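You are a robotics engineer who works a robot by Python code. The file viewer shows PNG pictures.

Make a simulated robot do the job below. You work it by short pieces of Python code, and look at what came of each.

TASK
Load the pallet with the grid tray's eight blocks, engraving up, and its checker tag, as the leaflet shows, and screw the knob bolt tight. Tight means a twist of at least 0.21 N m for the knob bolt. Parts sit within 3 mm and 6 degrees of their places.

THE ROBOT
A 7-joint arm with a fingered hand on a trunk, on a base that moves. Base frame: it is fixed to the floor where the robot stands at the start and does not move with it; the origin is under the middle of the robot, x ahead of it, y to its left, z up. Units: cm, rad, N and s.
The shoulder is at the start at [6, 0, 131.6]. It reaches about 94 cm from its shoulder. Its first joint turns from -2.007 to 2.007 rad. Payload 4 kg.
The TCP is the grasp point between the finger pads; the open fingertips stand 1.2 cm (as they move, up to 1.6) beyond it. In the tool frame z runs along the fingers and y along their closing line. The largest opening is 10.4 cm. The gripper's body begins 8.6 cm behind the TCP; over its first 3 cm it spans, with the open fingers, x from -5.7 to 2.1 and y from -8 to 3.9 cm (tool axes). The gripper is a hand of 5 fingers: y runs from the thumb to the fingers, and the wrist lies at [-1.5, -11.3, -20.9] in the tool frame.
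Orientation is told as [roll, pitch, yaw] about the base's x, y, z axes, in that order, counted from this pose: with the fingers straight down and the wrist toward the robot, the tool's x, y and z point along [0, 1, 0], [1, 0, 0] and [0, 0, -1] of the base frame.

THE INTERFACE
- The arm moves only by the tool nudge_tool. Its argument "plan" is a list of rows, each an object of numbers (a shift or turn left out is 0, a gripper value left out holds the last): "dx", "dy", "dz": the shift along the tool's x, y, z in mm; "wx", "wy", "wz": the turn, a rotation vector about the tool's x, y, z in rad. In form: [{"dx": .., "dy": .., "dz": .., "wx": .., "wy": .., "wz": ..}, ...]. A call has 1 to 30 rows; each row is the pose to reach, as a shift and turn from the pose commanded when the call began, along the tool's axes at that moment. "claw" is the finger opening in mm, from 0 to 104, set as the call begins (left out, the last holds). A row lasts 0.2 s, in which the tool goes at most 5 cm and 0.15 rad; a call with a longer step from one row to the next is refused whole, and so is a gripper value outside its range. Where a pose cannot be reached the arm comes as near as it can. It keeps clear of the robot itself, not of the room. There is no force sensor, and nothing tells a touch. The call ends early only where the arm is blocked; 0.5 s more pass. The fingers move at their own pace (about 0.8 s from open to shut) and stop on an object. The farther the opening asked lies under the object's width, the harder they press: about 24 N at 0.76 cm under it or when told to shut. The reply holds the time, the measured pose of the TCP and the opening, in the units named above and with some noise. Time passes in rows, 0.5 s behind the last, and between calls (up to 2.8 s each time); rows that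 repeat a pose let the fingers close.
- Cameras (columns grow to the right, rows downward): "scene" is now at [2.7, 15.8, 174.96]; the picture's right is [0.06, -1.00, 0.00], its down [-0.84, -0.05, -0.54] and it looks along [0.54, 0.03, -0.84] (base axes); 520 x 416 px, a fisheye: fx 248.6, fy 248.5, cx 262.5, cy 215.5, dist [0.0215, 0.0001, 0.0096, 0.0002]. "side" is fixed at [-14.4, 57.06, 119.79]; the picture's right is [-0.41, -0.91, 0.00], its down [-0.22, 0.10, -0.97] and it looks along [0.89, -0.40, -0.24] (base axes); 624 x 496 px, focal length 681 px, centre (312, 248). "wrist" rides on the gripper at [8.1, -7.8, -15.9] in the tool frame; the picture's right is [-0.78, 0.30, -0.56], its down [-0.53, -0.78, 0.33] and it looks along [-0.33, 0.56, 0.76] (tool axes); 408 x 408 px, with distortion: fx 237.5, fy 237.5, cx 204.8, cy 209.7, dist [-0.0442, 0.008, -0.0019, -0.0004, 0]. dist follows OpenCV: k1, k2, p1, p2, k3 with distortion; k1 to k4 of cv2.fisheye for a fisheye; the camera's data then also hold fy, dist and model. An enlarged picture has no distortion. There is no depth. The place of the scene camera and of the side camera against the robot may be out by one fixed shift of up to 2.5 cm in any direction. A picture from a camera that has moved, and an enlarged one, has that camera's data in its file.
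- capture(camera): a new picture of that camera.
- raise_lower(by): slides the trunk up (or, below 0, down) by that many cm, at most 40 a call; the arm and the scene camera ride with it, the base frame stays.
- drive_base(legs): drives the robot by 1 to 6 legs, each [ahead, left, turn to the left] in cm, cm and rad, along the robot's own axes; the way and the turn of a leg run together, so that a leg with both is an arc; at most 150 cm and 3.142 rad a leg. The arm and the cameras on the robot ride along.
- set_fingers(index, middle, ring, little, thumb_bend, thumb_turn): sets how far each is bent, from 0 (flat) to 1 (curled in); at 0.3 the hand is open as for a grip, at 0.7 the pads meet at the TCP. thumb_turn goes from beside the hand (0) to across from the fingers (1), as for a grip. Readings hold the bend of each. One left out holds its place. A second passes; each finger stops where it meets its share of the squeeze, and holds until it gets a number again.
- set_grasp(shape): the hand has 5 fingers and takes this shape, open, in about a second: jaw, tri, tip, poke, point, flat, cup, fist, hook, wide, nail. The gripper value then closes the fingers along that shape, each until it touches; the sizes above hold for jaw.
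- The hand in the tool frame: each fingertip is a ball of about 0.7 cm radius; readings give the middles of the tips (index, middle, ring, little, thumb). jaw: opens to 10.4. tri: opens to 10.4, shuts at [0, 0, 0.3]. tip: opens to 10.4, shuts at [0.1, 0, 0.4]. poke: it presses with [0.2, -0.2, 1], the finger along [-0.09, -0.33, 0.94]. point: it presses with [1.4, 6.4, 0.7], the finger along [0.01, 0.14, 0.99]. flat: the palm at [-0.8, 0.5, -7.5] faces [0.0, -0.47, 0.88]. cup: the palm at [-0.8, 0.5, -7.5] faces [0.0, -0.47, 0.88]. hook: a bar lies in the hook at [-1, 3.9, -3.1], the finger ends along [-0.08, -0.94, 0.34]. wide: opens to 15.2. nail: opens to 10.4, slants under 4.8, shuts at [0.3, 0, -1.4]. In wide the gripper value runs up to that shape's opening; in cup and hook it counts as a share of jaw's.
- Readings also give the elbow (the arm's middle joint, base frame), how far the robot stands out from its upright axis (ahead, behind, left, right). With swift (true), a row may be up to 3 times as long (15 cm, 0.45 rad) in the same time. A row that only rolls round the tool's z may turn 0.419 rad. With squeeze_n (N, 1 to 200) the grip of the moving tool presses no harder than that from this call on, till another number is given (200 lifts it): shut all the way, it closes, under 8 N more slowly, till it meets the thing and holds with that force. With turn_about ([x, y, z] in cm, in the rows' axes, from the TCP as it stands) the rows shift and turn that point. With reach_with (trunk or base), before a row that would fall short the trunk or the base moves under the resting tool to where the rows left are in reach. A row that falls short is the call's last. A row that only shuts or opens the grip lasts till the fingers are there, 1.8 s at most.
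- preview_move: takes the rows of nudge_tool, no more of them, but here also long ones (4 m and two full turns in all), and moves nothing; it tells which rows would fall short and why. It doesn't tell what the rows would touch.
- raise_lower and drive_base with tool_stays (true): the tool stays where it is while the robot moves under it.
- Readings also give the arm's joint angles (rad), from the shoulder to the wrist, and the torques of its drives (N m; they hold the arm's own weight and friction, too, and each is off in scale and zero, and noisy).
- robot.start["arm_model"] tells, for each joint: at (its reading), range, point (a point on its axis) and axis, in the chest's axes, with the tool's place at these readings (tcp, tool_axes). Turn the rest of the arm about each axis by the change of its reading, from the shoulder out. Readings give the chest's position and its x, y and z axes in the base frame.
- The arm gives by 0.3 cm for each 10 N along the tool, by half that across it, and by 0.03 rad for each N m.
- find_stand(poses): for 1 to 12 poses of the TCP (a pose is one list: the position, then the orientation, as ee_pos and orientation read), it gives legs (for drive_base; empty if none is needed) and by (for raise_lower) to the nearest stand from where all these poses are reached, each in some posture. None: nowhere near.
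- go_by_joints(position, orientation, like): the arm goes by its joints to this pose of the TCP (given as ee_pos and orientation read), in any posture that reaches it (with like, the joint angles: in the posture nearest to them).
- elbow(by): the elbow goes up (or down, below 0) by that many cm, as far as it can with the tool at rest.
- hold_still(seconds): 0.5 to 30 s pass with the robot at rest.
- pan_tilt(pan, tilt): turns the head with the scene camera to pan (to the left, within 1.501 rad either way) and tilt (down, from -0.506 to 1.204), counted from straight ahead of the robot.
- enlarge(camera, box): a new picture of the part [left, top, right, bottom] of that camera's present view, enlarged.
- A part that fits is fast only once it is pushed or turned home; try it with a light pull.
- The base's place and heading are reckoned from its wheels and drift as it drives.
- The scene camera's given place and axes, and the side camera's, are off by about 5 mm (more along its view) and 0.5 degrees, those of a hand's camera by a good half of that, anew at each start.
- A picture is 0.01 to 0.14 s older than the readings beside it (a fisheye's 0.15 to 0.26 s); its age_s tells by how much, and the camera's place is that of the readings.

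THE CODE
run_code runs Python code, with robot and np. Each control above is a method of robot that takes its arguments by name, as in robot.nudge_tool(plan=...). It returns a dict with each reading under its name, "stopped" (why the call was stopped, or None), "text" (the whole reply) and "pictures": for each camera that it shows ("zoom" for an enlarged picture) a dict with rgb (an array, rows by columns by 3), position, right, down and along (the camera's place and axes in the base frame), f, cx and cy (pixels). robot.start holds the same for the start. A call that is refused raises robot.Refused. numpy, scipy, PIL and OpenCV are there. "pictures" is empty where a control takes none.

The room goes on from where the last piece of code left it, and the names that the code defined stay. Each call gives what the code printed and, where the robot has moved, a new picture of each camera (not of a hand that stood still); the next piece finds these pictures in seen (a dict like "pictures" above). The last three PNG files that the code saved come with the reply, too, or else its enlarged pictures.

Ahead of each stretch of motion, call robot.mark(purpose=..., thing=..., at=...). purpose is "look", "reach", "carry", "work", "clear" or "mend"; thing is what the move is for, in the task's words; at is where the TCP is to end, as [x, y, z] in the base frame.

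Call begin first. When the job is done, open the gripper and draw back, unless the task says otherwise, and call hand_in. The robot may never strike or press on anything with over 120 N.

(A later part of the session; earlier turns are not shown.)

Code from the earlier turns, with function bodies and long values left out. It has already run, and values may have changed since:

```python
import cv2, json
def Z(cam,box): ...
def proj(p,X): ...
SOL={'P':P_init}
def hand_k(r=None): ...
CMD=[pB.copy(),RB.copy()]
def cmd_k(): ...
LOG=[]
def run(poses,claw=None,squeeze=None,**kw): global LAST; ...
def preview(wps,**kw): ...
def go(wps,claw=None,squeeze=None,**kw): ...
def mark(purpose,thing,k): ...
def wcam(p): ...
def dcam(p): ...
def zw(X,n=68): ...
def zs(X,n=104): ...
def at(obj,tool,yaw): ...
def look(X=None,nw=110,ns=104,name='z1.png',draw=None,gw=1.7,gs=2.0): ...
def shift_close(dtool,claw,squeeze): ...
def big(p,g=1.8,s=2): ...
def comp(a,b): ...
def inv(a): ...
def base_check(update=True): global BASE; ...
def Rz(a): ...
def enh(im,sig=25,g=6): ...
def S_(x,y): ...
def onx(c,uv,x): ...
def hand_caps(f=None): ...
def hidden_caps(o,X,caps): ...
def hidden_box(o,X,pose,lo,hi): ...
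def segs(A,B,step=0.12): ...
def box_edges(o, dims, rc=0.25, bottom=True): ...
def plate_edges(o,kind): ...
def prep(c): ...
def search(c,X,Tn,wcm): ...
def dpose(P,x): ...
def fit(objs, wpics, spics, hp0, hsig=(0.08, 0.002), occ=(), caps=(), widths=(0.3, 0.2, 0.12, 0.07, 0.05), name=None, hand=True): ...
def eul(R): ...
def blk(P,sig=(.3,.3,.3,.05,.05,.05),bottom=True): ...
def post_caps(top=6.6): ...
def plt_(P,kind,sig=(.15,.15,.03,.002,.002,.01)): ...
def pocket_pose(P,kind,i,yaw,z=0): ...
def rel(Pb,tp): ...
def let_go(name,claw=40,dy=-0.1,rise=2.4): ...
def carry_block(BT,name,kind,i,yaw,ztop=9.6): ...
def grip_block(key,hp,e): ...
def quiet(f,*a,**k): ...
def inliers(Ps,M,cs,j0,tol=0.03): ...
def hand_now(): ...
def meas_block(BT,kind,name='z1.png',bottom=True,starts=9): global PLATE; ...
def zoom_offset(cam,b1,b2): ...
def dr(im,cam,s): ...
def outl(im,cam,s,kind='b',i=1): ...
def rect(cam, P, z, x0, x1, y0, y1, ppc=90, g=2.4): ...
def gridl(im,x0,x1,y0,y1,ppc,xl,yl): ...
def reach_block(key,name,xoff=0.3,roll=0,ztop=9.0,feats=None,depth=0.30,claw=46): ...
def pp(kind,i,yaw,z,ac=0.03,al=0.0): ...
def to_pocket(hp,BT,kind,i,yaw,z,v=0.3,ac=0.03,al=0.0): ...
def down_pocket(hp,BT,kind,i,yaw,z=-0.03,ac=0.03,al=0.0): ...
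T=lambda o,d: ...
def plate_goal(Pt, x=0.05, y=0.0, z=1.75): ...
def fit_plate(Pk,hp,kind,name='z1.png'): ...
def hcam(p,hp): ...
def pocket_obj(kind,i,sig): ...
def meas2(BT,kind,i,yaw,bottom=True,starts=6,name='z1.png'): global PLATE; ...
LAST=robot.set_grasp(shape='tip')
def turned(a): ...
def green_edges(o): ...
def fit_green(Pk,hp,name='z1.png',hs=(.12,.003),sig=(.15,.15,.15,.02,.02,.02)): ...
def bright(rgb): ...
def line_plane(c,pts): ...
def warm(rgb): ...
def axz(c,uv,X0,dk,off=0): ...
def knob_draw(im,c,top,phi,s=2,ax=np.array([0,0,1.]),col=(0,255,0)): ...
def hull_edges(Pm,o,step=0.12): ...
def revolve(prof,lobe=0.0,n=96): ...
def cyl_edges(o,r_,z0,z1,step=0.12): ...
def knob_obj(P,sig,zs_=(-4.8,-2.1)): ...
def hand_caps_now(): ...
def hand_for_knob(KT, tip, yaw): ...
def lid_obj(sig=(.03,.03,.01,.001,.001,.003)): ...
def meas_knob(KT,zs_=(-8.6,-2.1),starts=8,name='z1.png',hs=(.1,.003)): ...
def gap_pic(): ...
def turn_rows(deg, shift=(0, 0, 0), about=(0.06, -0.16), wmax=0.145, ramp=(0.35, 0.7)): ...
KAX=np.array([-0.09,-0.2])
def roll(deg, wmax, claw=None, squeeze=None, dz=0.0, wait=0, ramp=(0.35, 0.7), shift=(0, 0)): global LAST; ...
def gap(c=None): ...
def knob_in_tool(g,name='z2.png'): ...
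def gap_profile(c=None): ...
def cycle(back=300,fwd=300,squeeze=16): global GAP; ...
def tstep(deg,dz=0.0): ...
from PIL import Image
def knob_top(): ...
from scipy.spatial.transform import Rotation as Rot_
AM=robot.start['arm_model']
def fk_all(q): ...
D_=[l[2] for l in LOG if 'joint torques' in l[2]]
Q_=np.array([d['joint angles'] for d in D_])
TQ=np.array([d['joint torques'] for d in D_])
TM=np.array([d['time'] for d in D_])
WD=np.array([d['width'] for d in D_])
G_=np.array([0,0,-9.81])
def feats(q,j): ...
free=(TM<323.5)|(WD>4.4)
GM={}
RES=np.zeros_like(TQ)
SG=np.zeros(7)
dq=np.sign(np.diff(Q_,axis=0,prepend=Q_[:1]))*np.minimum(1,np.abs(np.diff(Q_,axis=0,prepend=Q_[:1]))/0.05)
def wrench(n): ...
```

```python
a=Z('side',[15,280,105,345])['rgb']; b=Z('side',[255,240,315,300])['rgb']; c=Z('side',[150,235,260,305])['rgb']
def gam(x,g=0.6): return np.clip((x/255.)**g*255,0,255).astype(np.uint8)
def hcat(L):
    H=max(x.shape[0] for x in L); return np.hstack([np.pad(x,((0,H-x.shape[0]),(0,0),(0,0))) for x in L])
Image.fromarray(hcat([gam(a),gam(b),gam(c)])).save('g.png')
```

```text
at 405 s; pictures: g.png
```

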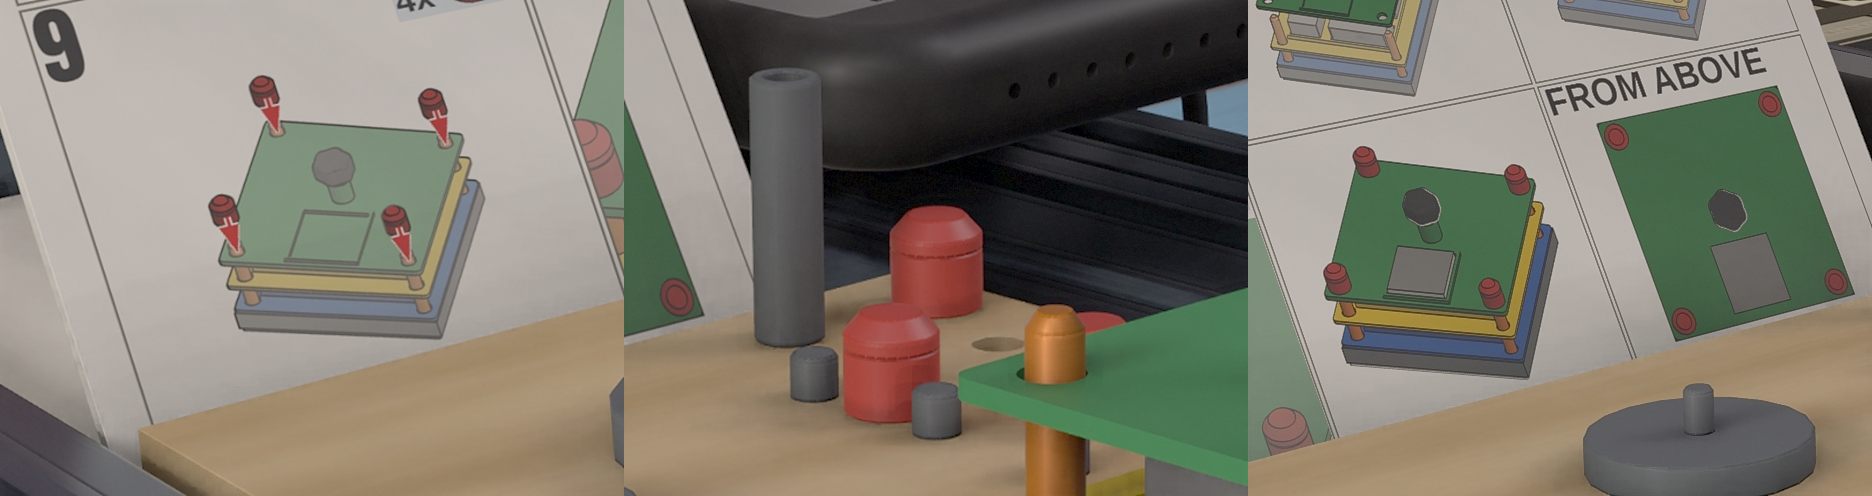

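```python
KPIC=zs(np.r_[KAX,8.4],40)
pc=cmd_k()[0]; mark('clear','knob bolt',pc+[0,0,2.6])
p,R=CMD[0].copy(),CMD[1].copy(); up_=SOL['Rk']@[0,0,1.]
run([(p,R),(p,R)]+[(p+up_*z,R) for z in (0.4,1.4,2.6)],46,16)
mark('reach','red cap',(25.5,-8.3,0.9))
W=[((2,-0.8,13.0),-175,2.5),((24.5,-8.0,9.5),-50,3.5)]
preview(W); go(W,claw=38)
base_check()
look(np.array([21,-5.5,1.0]),200,104)
```

```text
t 407.7 tcp [-0.2   -0.109 11.351] ypr [ -0.53  -0.54 169.25] err [-0.09  0.09 -0.2 ] w 4.58 stop None q [-0.4   1.14 -0.67  1.25  0.63  1.64  2.97]
19 rows every row is in reach
fingertips at the last pose, as now bent (base frame): [[91.5, 13.4, 95.6], [88.2, 14.2, 100.8], [87.1, 13.0, 101.6], [86.5, 12.1, 102.2], [86.2, 16.4, 95.7]]
t 412.2 tcp [24.525 -7.913  9.438] ypr [ -0.35   0.26 -50.03] err [ 0.02  0.09 -0.06] w 3.5 stop None q [-0.26  1.24 -0.48  0.98 -0.16  0.62  1.15]
base [-0.134 -0.151] 0.7 match [0.91, 0.87, 0.99] res 0.52
at 412 s; pictures: scene, wrist, side, z1.png
```

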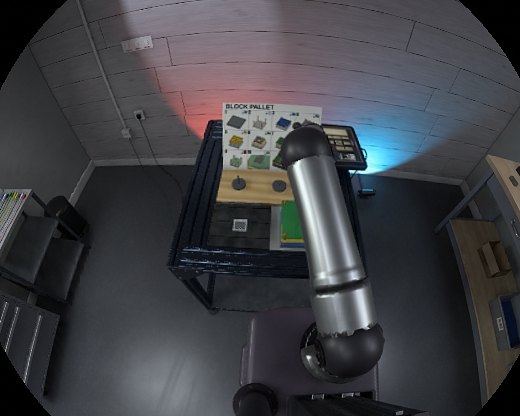

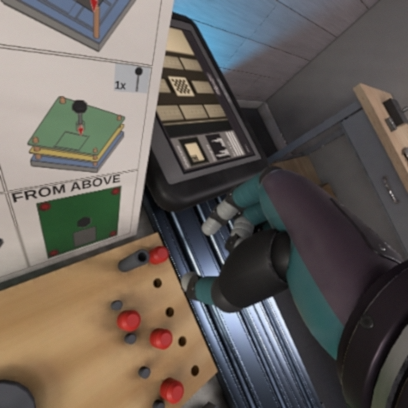

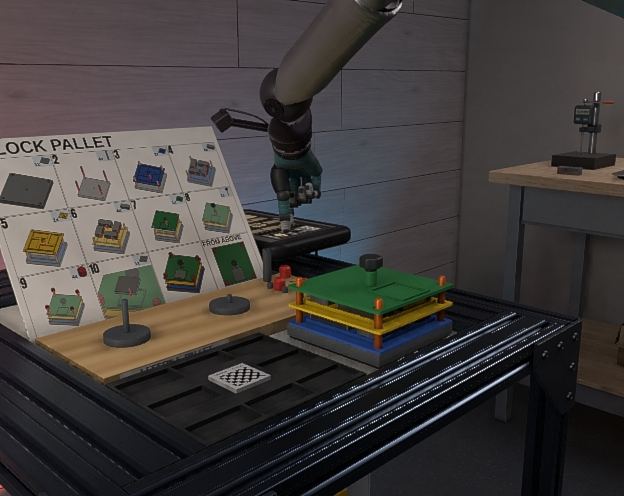

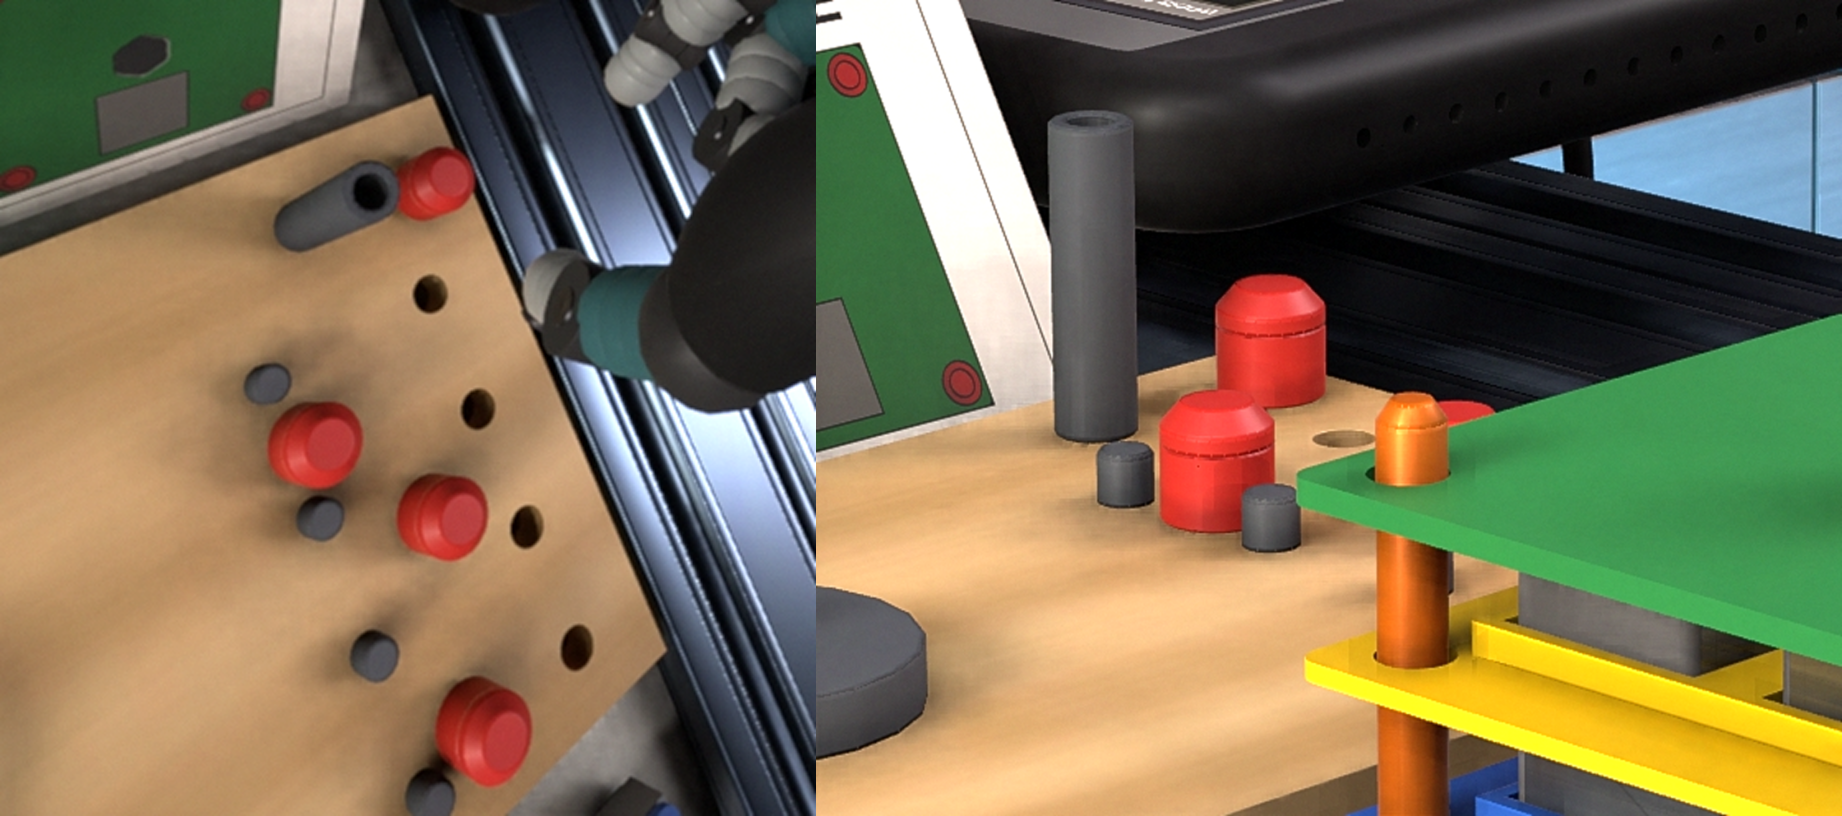

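```python
hp=hand_k()
CAP0={'c1':(25.52,-8.34),'c2':(20.93,-2.81),'c3':(17.72,-5.08),'c4':(12.91,-4.09)}
ZB=-0.35
def red(im):
    im=im.astype(float)+1; return (im[...,0]-np.maximum(im[...,1],im[...,2]))/im.sum(-1)
ps=zs(np.r_[CAP0['c1'],0.65],24); cs=dcam(ps)
X0=np.r_[CAP0['c1'],0]; d=X0-cs['position']; e=np.cross(d,[0,0,1.]); e/=np.linalg.norm(e)
ys=np.arange(-1.6,1.6,0.005); zz=np.arange(-0.9,2.2,0.005)
Pg=X0+ys[None,:,None]*e+zz[::-1,None,None]*np.array([0,0,1.]); uv=proj(cs,Pg.reshape(-1,3)).reshape(len(zz),len(ys),2).astype(np.float32)
im=cv2.remap(gam(cs['rgb']),uv[...,0]-.5,uv[...,1]-.5,cv2.INTER_CUBIC)
for z in np.arange(-0.5,2.1,0.5): cv2.line(im,(0,int((2.2-z)/0.005)),(30,int((2.2-z)/0.005)),(0,255,0),1)
m=red(cv2.remap(cs['rgb'],uv[...,0]-.5,uv[...,1]-.5,cv2.INTER_CUBIC))>0.18
for z in np.arange(-0.2,1.9,0.15):
    row=m[int((2.2-z)/0.005)]; k=np.flatnonzero(row)
    if len(k): print(round(z,2),ys[k.min()].round(3),ys[k.max()].round(3))
k=np.flatnonzero(m[:,330]); print(2.2-k.min()*0.005,2.2-k.max()*0.005,'sin',-d[2]/np.linalg.norm(d))
w=wcam(zw(np.array([20,-5,0.5]),200))
r1=rect(w,(np.zeros(3),np.eye(3)),0.55,9,31,-12,0,36,1.6); gridl(r1,9,31,-12,0,36,range(10,31,2),range(-12,1,2))
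Image.fromarray(hcat([im,r1])).save('g.png')
```

```text
-0.2 -1.0 0.935
-0.05 -0.965 1.22
0.1 -0.96 0.96
0.25 -0.96 0.955
0.4 -0.965 0.96
0.55 -0.965 0.965
0.7 -0.99 0.95
0.85 -0.985 0.945
1.0 -0.98 0.945
1.15 -0.975 0.96
1.3 -1.2 0.94
1.45 -0.865 0.84
1.6 -0.735 0.705
1.75 -0.6 0.565
1.9 -0.365 -0.365
1.8650000000000002 -0.585 sin 0.27439884716403495
at 412 s; pictures: g.png
```

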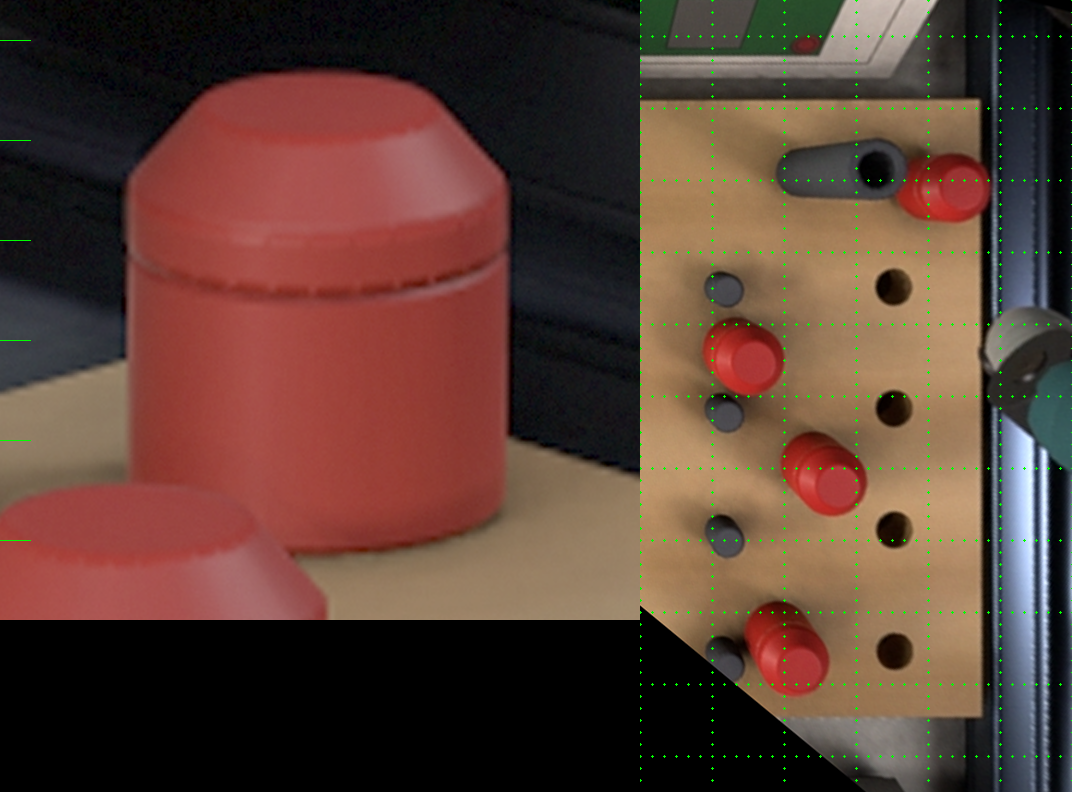

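```python
CPROF=[(0.91,0),(0.95,0.04),(0.95,1.56),(0.55,1.97)]
CM=revolve(CPROF)
def cap_edges(o):
    X,Tn=hull_edges(CM,o,0.1); E=[(X,Tn)]
    if o[2]/np.linalg.norm(o)>0.45:
        a=np.linspace(0,2*np.pi,28,endpoint=False); E.append((np.c_[.55*np.cos(a),.55*np.sin(a),np.full(28,1.97)],np.c_[-np.sin(a),np.cos(a),0*a]))
    return np.vstack([e[0] for e in E]),np.vstack([e[1] for e in E])
def cap_obj(P,sig): return dict(pose=P,sig=np.array(sig,float),edges=cap_edges)
PEGS=[(22.97,-2.37),(19.53,-2.37),(16.1,-2.38),(12.65,-2.4)]
OBST=[(np.r_[p,0],np.r_[p,0.3],0.58) for p in PEGS]+[(np.array([26.16,-4.79,0]),np.array([26.16,-4.79,4.7]),0.8)]
CAP={}
hp0=hand_k()
for n,c in CAP0.items():
    X=np.r_[c,-0.29]; oth=[(np.r_[c2,0.4],np.r_[c2,1.0],1.05) for m,c2 in CAP0.items() if m!=n]
    Ps,hp1,M,cs=fit([cap_obj((X,np.eye(3)),(.2,.2,.03,1e-4,1e-4,1e-4))],[zw(X+[0,0,1],68)],[zs(X+[0,0,1],40)] if n in('c1','c2') else [],hp0,hsig=(.06,.001),caps=OBST+oth,name='z1.png' if n=='c1' else ('z2.png' if n=='c2' else None))
    CAP[n]=Ps[0][0]; print(n,CAP[n],hp1[0]-hp0[0])
a=wcam(zw(np.array([30,-11,4.]),150)); b=dcam(zs(np.array([30,-11,4.]),104))
A=big(a,2.5); B=cv2.resize(big(b,3),(1026,816))
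for X in [(29,-10,4),(30,-10,4),(31,-10,4),(29,-12,4),(30,-12,4),(29,-14,4),(30,-14,4)]:
    for im,c,s in((A,a,2),(B,b,816/496)):
        u=proj(c,np.array(X,float))*s; cv2.circle(im,(int(u[0]),int(u[1])),3,(0,255,0),-1); cv2.putText(im,'%d,%d'%X[:2],(int(u[0])+4,int(u[1])),0,0.45,(255,255,0),1)
Image.fromarray(np.hstack([A,B])).save('g.png')
```

```text
Traceback (most recent call last):
  File "code22", line 20, in zw
    def zw(X,n=68): return Z('wrist',box_at('wrist',wuv(X),n))
                                                    ~~~^^^
  File "code22", line 17, in wuv
    c=wcam(robot.capture(camera='wrist')['pictures']['wrist']); Y=(np.asarray(X)-c['position'])@CM(c)
  File "code22", line 8, in wcam
    a,R=hand_from_pic(p); a=b2k(a);R=SOL['Rk'].T@R
        ~~~~~~~~~~~~~^^^
  File "code22", line 5, in hand_from_pic
    R=orth(CM(p))@WM.T; return p['position']-R@WP,R
           ~~^^^
TypeError: 'numpy.ndarray' object is not callable
at 412 s; pictures: none, as the robot has not moved
```

```python
import linecache,types,re,dis
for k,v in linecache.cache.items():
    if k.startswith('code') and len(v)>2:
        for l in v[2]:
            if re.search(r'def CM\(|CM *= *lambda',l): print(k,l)
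mine=set('red gam hcat feats wrench w m e d RES SG GM G_ D_ Q_ TQ TM WD AM KT W A B ZB CM ps cs X0 ys zz Pg uv im k row r1 hp CAP CAP0 PEGS OBST hp0 a b c p R pc up_ r f x s n j X free dq mis it KPIC CPROF'.split())
def gl(co):
    s={i.argval for i in dis.get_instructions(co) if i.opname=='LOAD_GLOBAL'}
    for c_ in co.co_consts:
        if isinstance(c_,types.CodeType): s|=gl(c_)
    return s
for nm,fn in list(globals().items()):
    if isinstance(fn,types.FunctionType) and fn.__code__.co_filename.startswith('code'):
        z_=gl(fn.__code__)&mine
        if z_: print(nm,fn.__code__.co_filename,z_)
```

```text
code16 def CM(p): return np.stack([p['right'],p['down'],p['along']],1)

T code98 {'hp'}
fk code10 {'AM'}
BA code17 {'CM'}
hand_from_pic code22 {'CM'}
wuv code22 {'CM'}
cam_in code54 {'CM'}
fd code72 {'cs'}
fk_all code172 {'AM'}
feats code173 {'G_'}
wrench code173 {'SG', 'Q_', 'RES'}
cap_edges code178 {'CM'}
at 412 s; pictures: none, as the robot has not moved
```

```python
def CM(p): return np.stack([p['right'],p['down'],p['along']],1)
CAPM=revolve(CPROF)
def cap_edges(o):
    X,Tn=hull_edges(CAPM,o,0.1); E=[(X,Tn)]
    if o[2]/np.linalg.norm(o)>0.45:
        a=np.linspace(0,2*np.pi,28,endpoint=False); E.append((np.c_[.55*np.cos(a),.55*np.sin(a),np.full(28,1.97)],np.c_[-np.sin(a),np.cos(a),0*a]))
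    return np.vstack([e[0] for e in E]),np.vstack([e[1] for e in E])
CAP={}
hp0=hand_k()
for n,c in CAP0.items():
    X=np.r_[c,-0.29]; oth=[(np.r_[c2,0.4],np.r_[c2,1.0],1.05) for m,c2 in CAP0.items() if m!=n]
    Ps,hp1,M,cs=fit([cap_obj((X,np.eye(3)),(.2,.2,.03,1e-4,1e-4,1e-4))],[zw(X+[0,0,1],68)],[zs(X+[0,0,1],40)] if n in('c1','c2') else [],hp0,hsig=(.06,.001),caps=OBST+oth,name='z1.png' if n=='c1' else ('z2.png' if n=='c2' else None))
    CAP[n]=Ps[0][0]; print(n,CAP[n],hp1[0]-hp0[0])
a=wcam(zw(np.array([30,-11,4.]),150)); b=dcam(zs(np.array([30,-11,4.]),104))
A=big(a,2.5); B=cv2.resize(big(b,3),(1026,816))
for X in [(29,-10,4),(30,-10,4),(31,-10,4),(29,-12,4),(30,-12,4),(29,-14,4),(30,-14,4)]:
    for im,c,s in((A,a,2),(B,b,816/496)):
        u=proj(c,np.array(X,float))*s; cv2.circle(im,(int(u[0]),int(u[1])),3,(0,255,0),-1); cv2.putText(im,'%d,%d'%X[:2],(int(u[0])+4,int(u[1])),0,0.45,(255,255,0),1)
Image.fromarray(np.hstack([A,B])).save('g.png')
```

```text
c0 o0 n87 0.007; c1 o0 n54 0.009
c1 [25.66  -8.435 -0.312] [-0.103 -0.067  0.037]
c0 o0 n95 0.005; c1 o0 n58 0.011
c2 [21.005 -2.882 -0.32 ] [-0.103 -0.066  0.042]
c0 o0 n98 0.008
c3 [17.83  -5.042 -0.295] [-0.01  -0.003  0.022]
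c0 o0 n98 0.006
c4 [12.95  -4.022 -0.295] [-0.004 -0.006  0.021]
at 412 s; pictures: z1.png, z2.png, g.png
```

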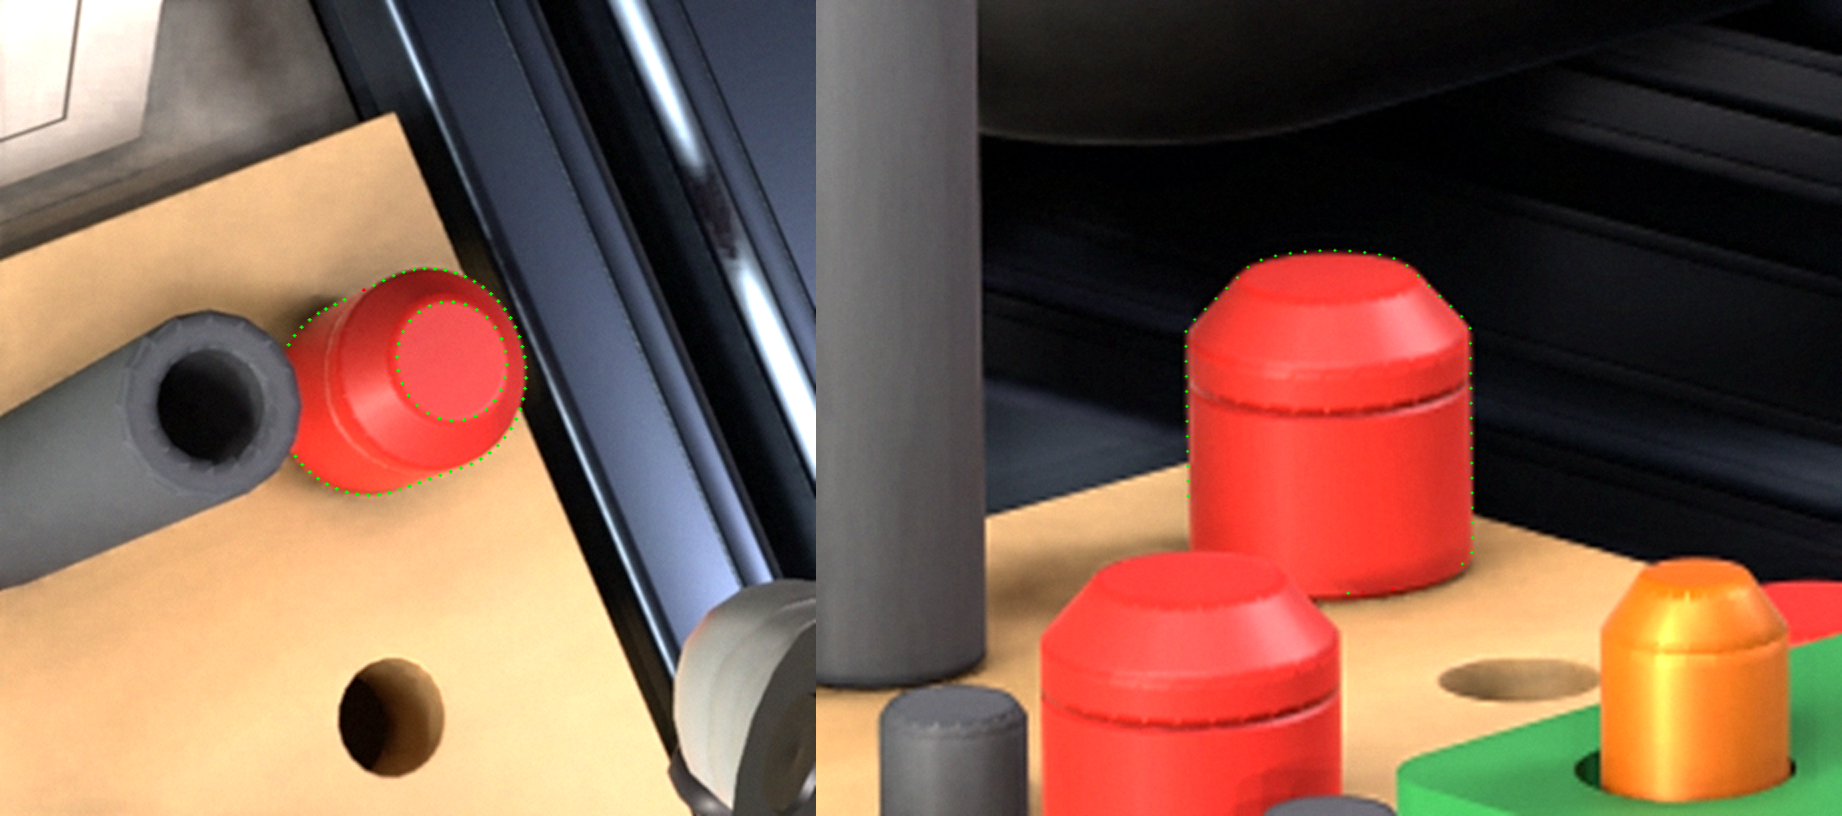

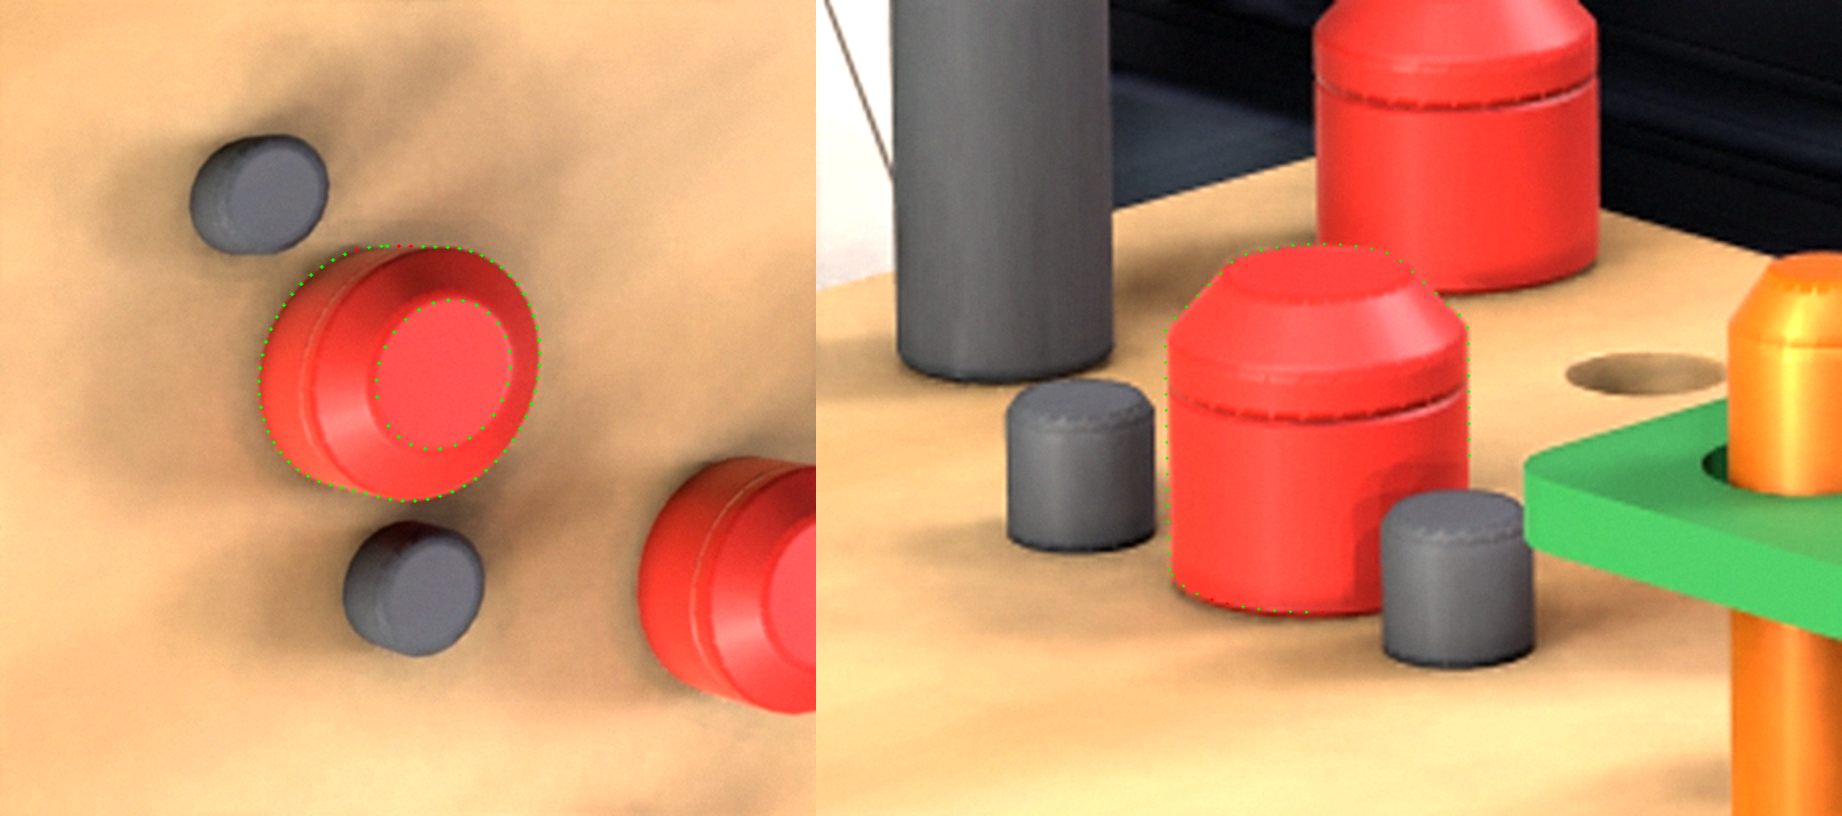

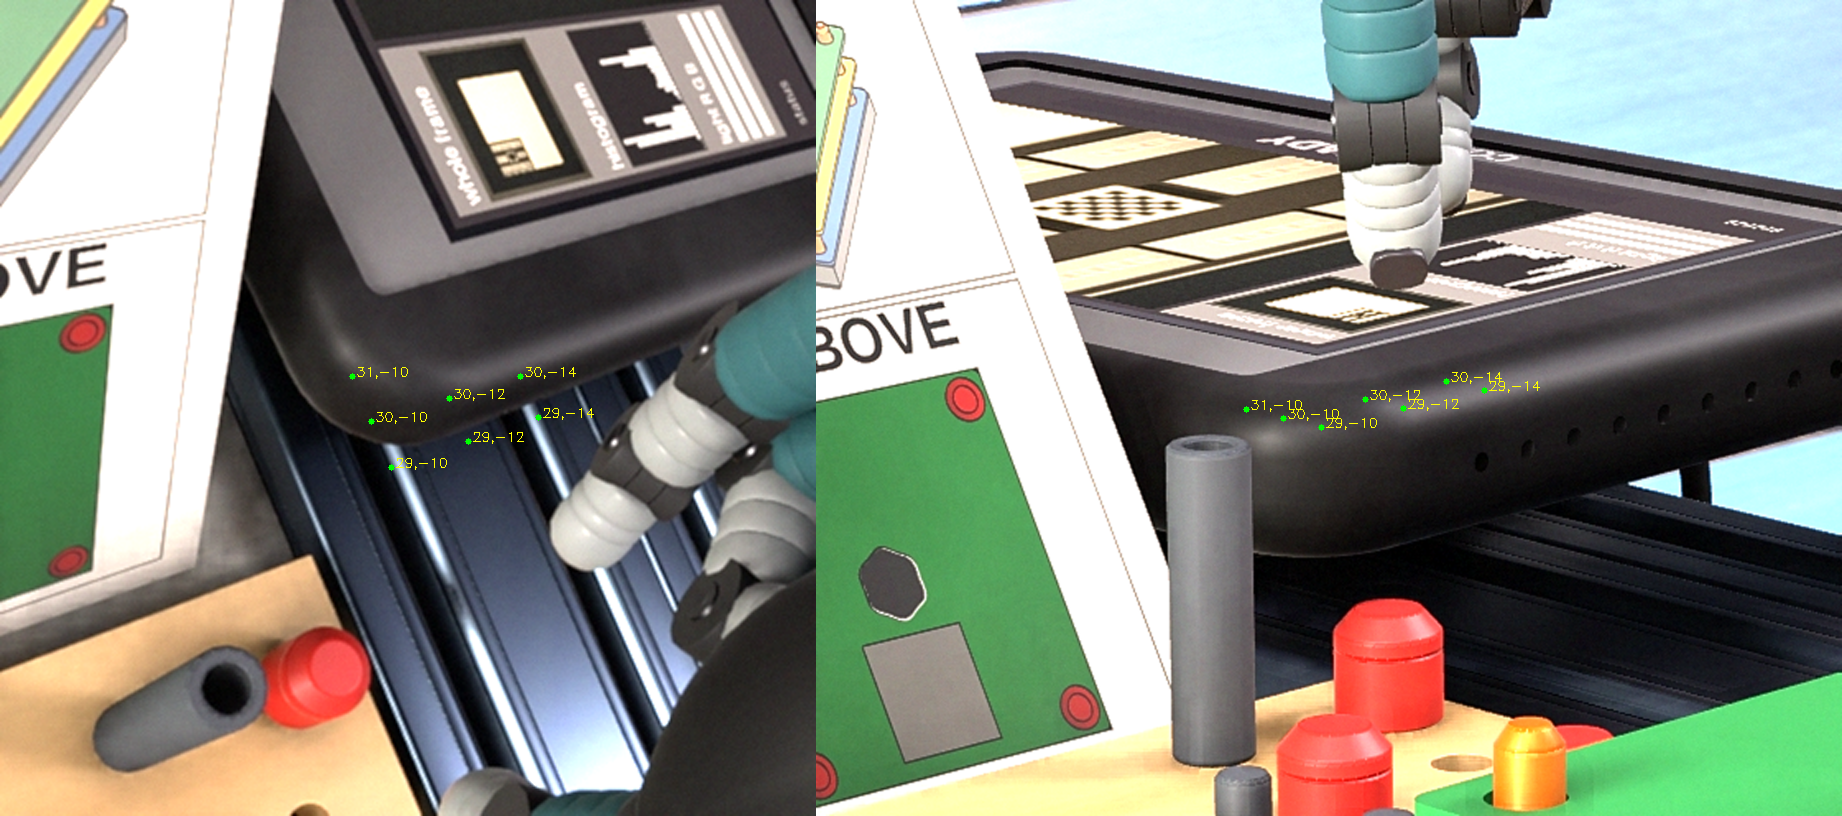

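```python
a=wcam(zw(np.array([28,-10.5,0.]),68)); b=dcam(zs(np.array([24,-10.5,0.]),56))
A=cv2.resize(gam(a['rgb'],0.45),(816,816),interpolation=cv2.INTER_CUBIC); B=cv2.resize(gam(b['rgb'],0.4),(1026,816),interpolation=cv2.INTER_CUBIC)
for (v,z,col) in [(-10.2,-1.7,(255,0,0)),(-10.2,-0.7,(255,255,0)),(-10.2,0.3,(0,255,0)),(-9.9,-0.3,(0,255,255))]:
    for u_ in np.arange(20,33,0.7):
        for im,c,s in((A,a,2),(B,b,816/496)):
            u=proj(c,np.array([u_,v,z]))*s; cv2.circle(im,(int(u[0]),int(u[1])),2,col,-1)
Image.fromarray(np.hstack([A,B])).save('g.png'); print(a['position'])
```

```text
[25.864  3.648 25.633]
at 412 s; pictures: g.png
```

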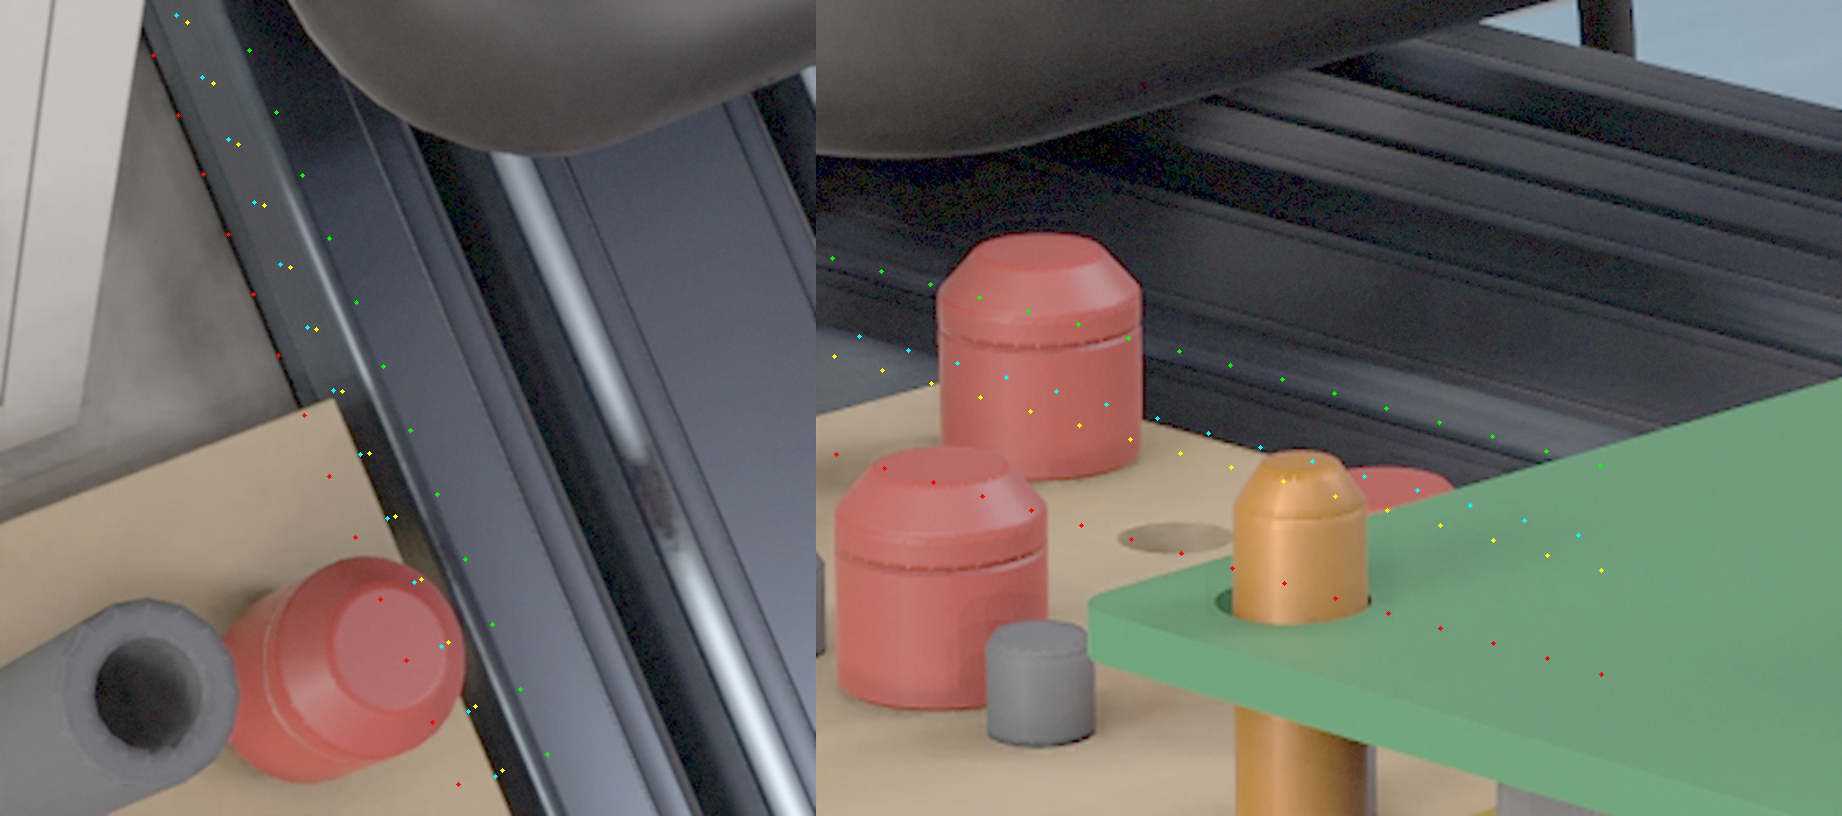

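```python
CT=np.array([0.03,-0.08,1.45])   # cap's bottom centre in the tool frame
g1=at(CAP['c1'],CT,10); print(g1)
mark('reach','red cap',g1)
Wp=[(g1+[-0.1,0.05,6.0],10,2.0),(g1+[0,0,1.5],10,1.5)]
preview(Wp,blend=1.0); go(Wp,claw=32,blend=1.0)
def cap_seen(X,others=(),side=True,name='z1.png',sig=(.15,.15,.02,1e-4,1e-4,1e-4),R=np.eye(3),hs=(.08,.001),occ=()):
    hp0=hand_k(); oth=[(np.r_[c[:2],c[2]+.7],np.r_[c[:2],c[2]+1.3],1.05) for c in others]
    Ps,hp1,M,cs=fit([cap_obj((X,R),sig)],[zw(X+[0,0,1],68)],[zs(X+[0,0,1.5],48)] if side else [],hp0,hsig=hs,caps=OBST+oth,name=name,occ=occ)
    K=comp(inv(hp1),Ps[0]); print('cap',Ps[0][0],'axis',Ps[0][1][:,2],'in tool',K[0],'hand corr',hp1[0]-hp0[0],LAST['fingertips'][0],LAST['fingertips'][4]); return Ps[0],hp1,K
P,hp1,K=cap_seen(CAP['c1'],[CAP['c2']],sig=(.03,.03,.02,1e-4,1e-4,1e-4))
look(CAP['c1']+[1,-1,2],130,104,'z2.png')
```

```text
[25.746 -8.444  1.138]
11 rows every row is in reach
fingertips at the last pose, as now bent (base frame): [[92.5, 16.3, 88.8], [90.4, 13.9, 93.9], [90.9, 12.4, 94.7], [91.4, 11.4, 95.3], [88.0, 13.6, 88.9]]
t 415.3 tcp [25.737 -8.229  2.538] ypr [0.02 0.19 9.96] err [-0.01  0.22 -0.1 ] w 3.16 stop None q [ 0.36  1.36  0.46  0.95 -0.42  0.3  -0.2 ]
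c0 o0 n82 0.004; c1 o0 n55 0.008
cap [25.656 -8.44  -0.314] axis [0. 0. 1.] in tool [-0.09   0.052  2.836] hand corr [-0.135 -0.118 -0.015] [-0.07, 2.31, 0.32] [-0.07, -2.42, 0.3]
at 415 s; pictures: scene, wrist, side, z1.png, z2.png
```

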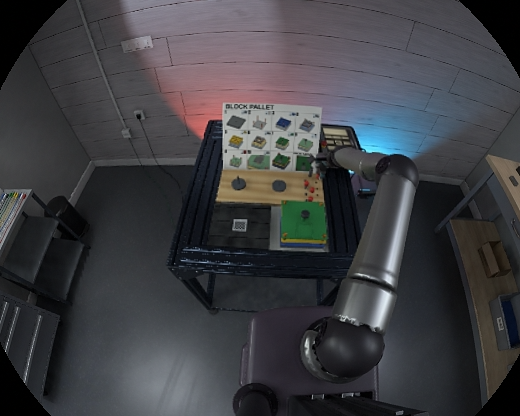

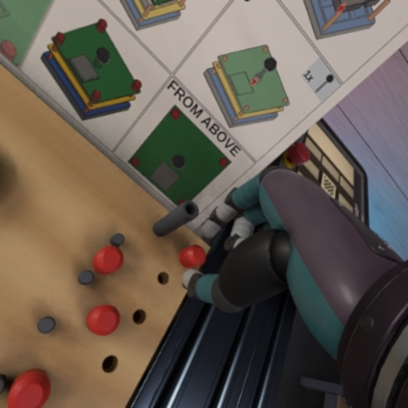

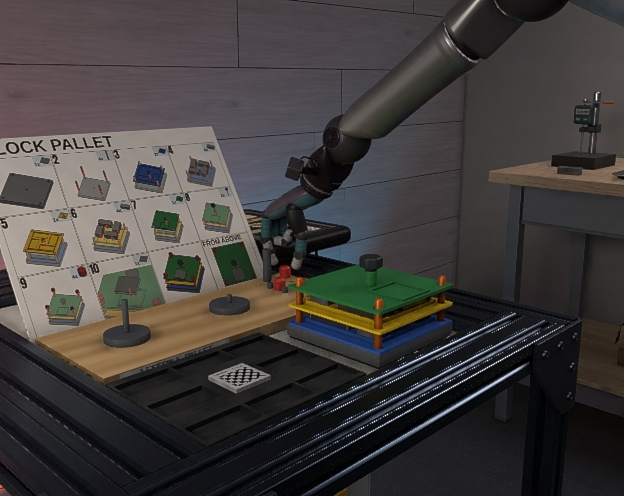

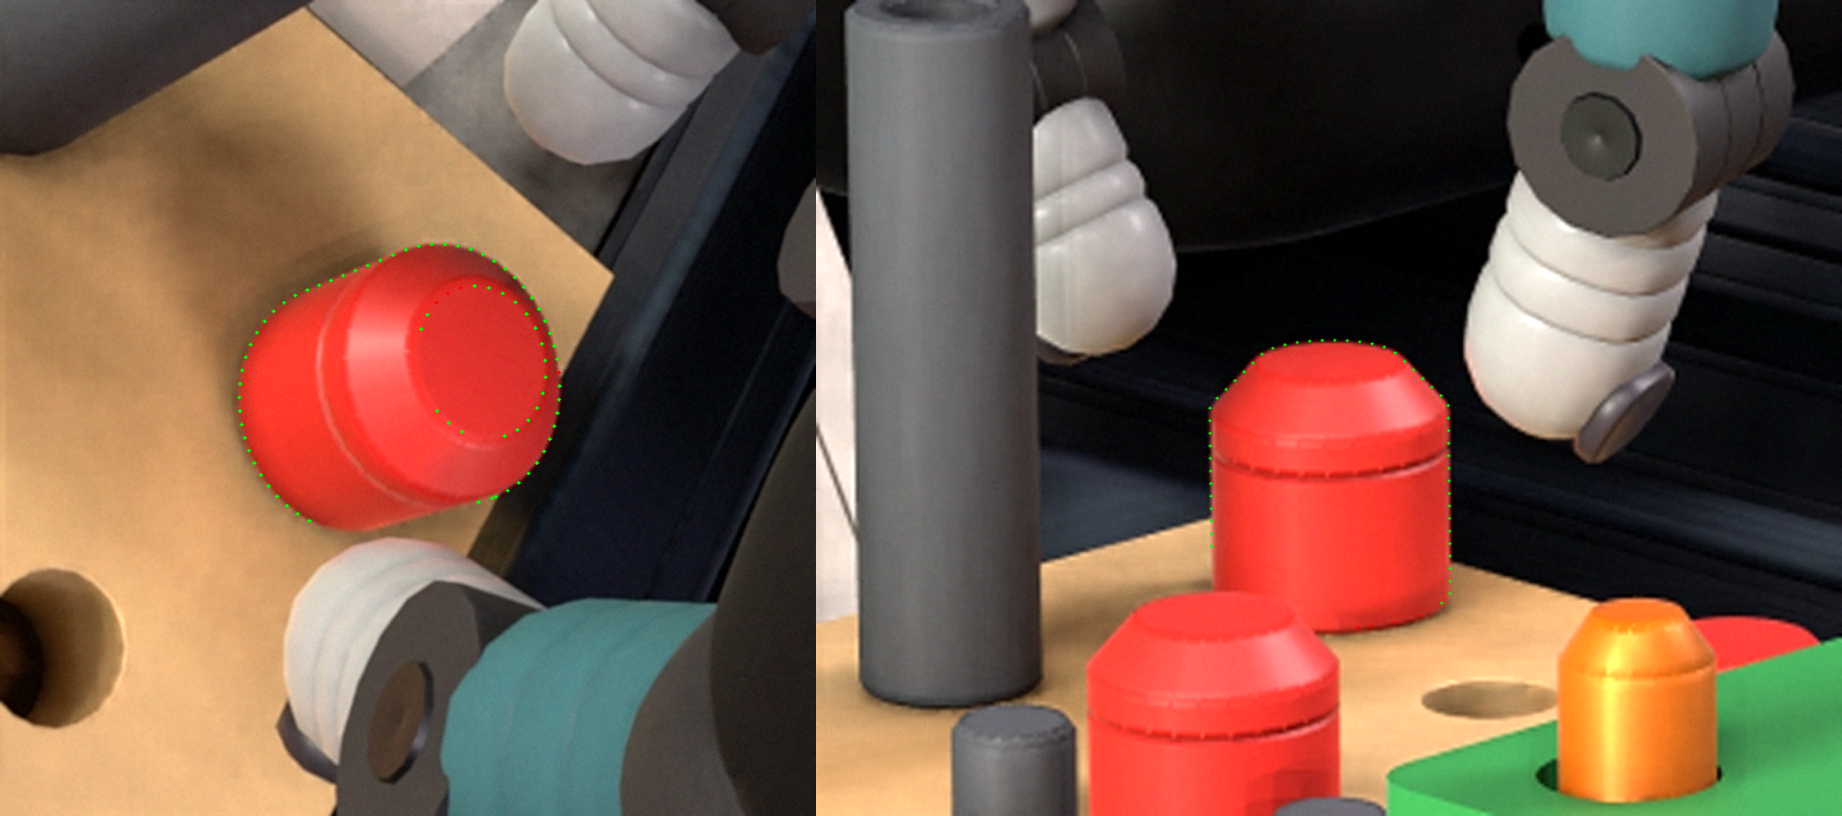

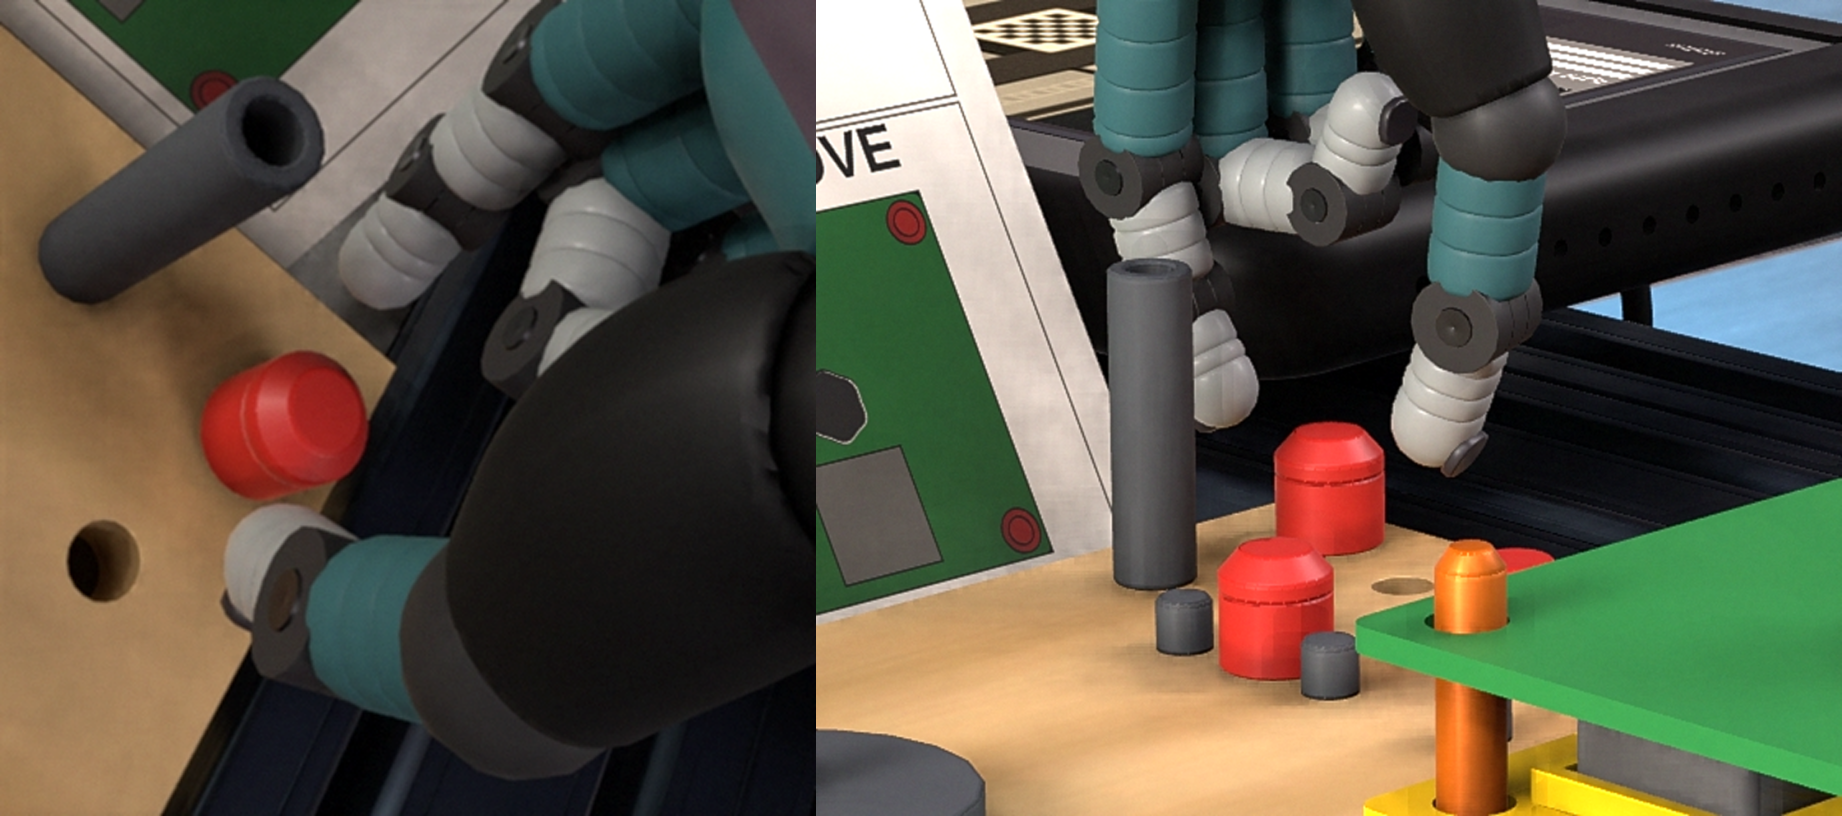

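```python
def tool_go(d,speed=0.7,claw=None,squeeze=None):
    p,R=cmd_k(); return go([(p+R@np.asarray(d,float),None,speed)],claw,squeeze)
CT=np.array([0.01,-0.07,1.45])
tool_go(K[0]-CT)
P,hp1,K=cap_seen(CAP['c1'],[CAP['c2']],sig=(.03,.03,.02,1e-4,1e-4,1e-4))
d=K[0]-CT; assert abs(d).max()<0.35
d=np.where(abs(d)>0.07,d,0); shift_close(d,0,16)
P,hp1,K=cap_seen(CAP['c1'],[CAP['c2']],sig=(.15,.15,.03,.05,.05,1e-4),name='z2.png')
```

```text
t 416.4 tcp [25.941 -8.423  1.178] ypr [0.02 0.19 9.96] err [ 0.06  0.11 -0.07] w 3.16 stop None q [ 0.36  1.39  0.46  0.93 -0.42  0.29 -0.21]
c0 o0 n86 0.010; c1 o0 n44 0.007
cap [25.668 -8.444 -0.315] axis [0. 0. 1.] in tool [ 0.034 -0.092  1.461] hand corr [-0.171 -0.032 -0.032] [-0.07, 2.31, 0.32] [-0.07, -2.42, 0.3]
t 417.8 tcp [25.936 -8.41   1.148] ypr [0.02 0.19 9.96] err [ 0.05  0.12 -0.1 ] w 1.36 stop None q [ 0.36  1.39  0.46  0.92 -0.42  0.29 -0.21]
[[0.09, 1.18, 0.35], [-0.74, -0.3, -5.3], [-2.44, -0.73, -6.03], [-3.63, -0.78, -6.63], [-0.01, -1.49, 0.27]]
c0 o0 n53 0.005; c1 o0 n16 0.031
cap [25.792 -8.633 -0.292] axis [0.018 0.011 1.   ] in tool [-0.206 -0.139  1.414] hand corr [-0.036  0.011 -0.027] [0.09, 1.18, 0.35] [-0.01, -1.49, 0.27]
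at 418 s; pictures: scene, wrist, side, z1.png, z2.png
```

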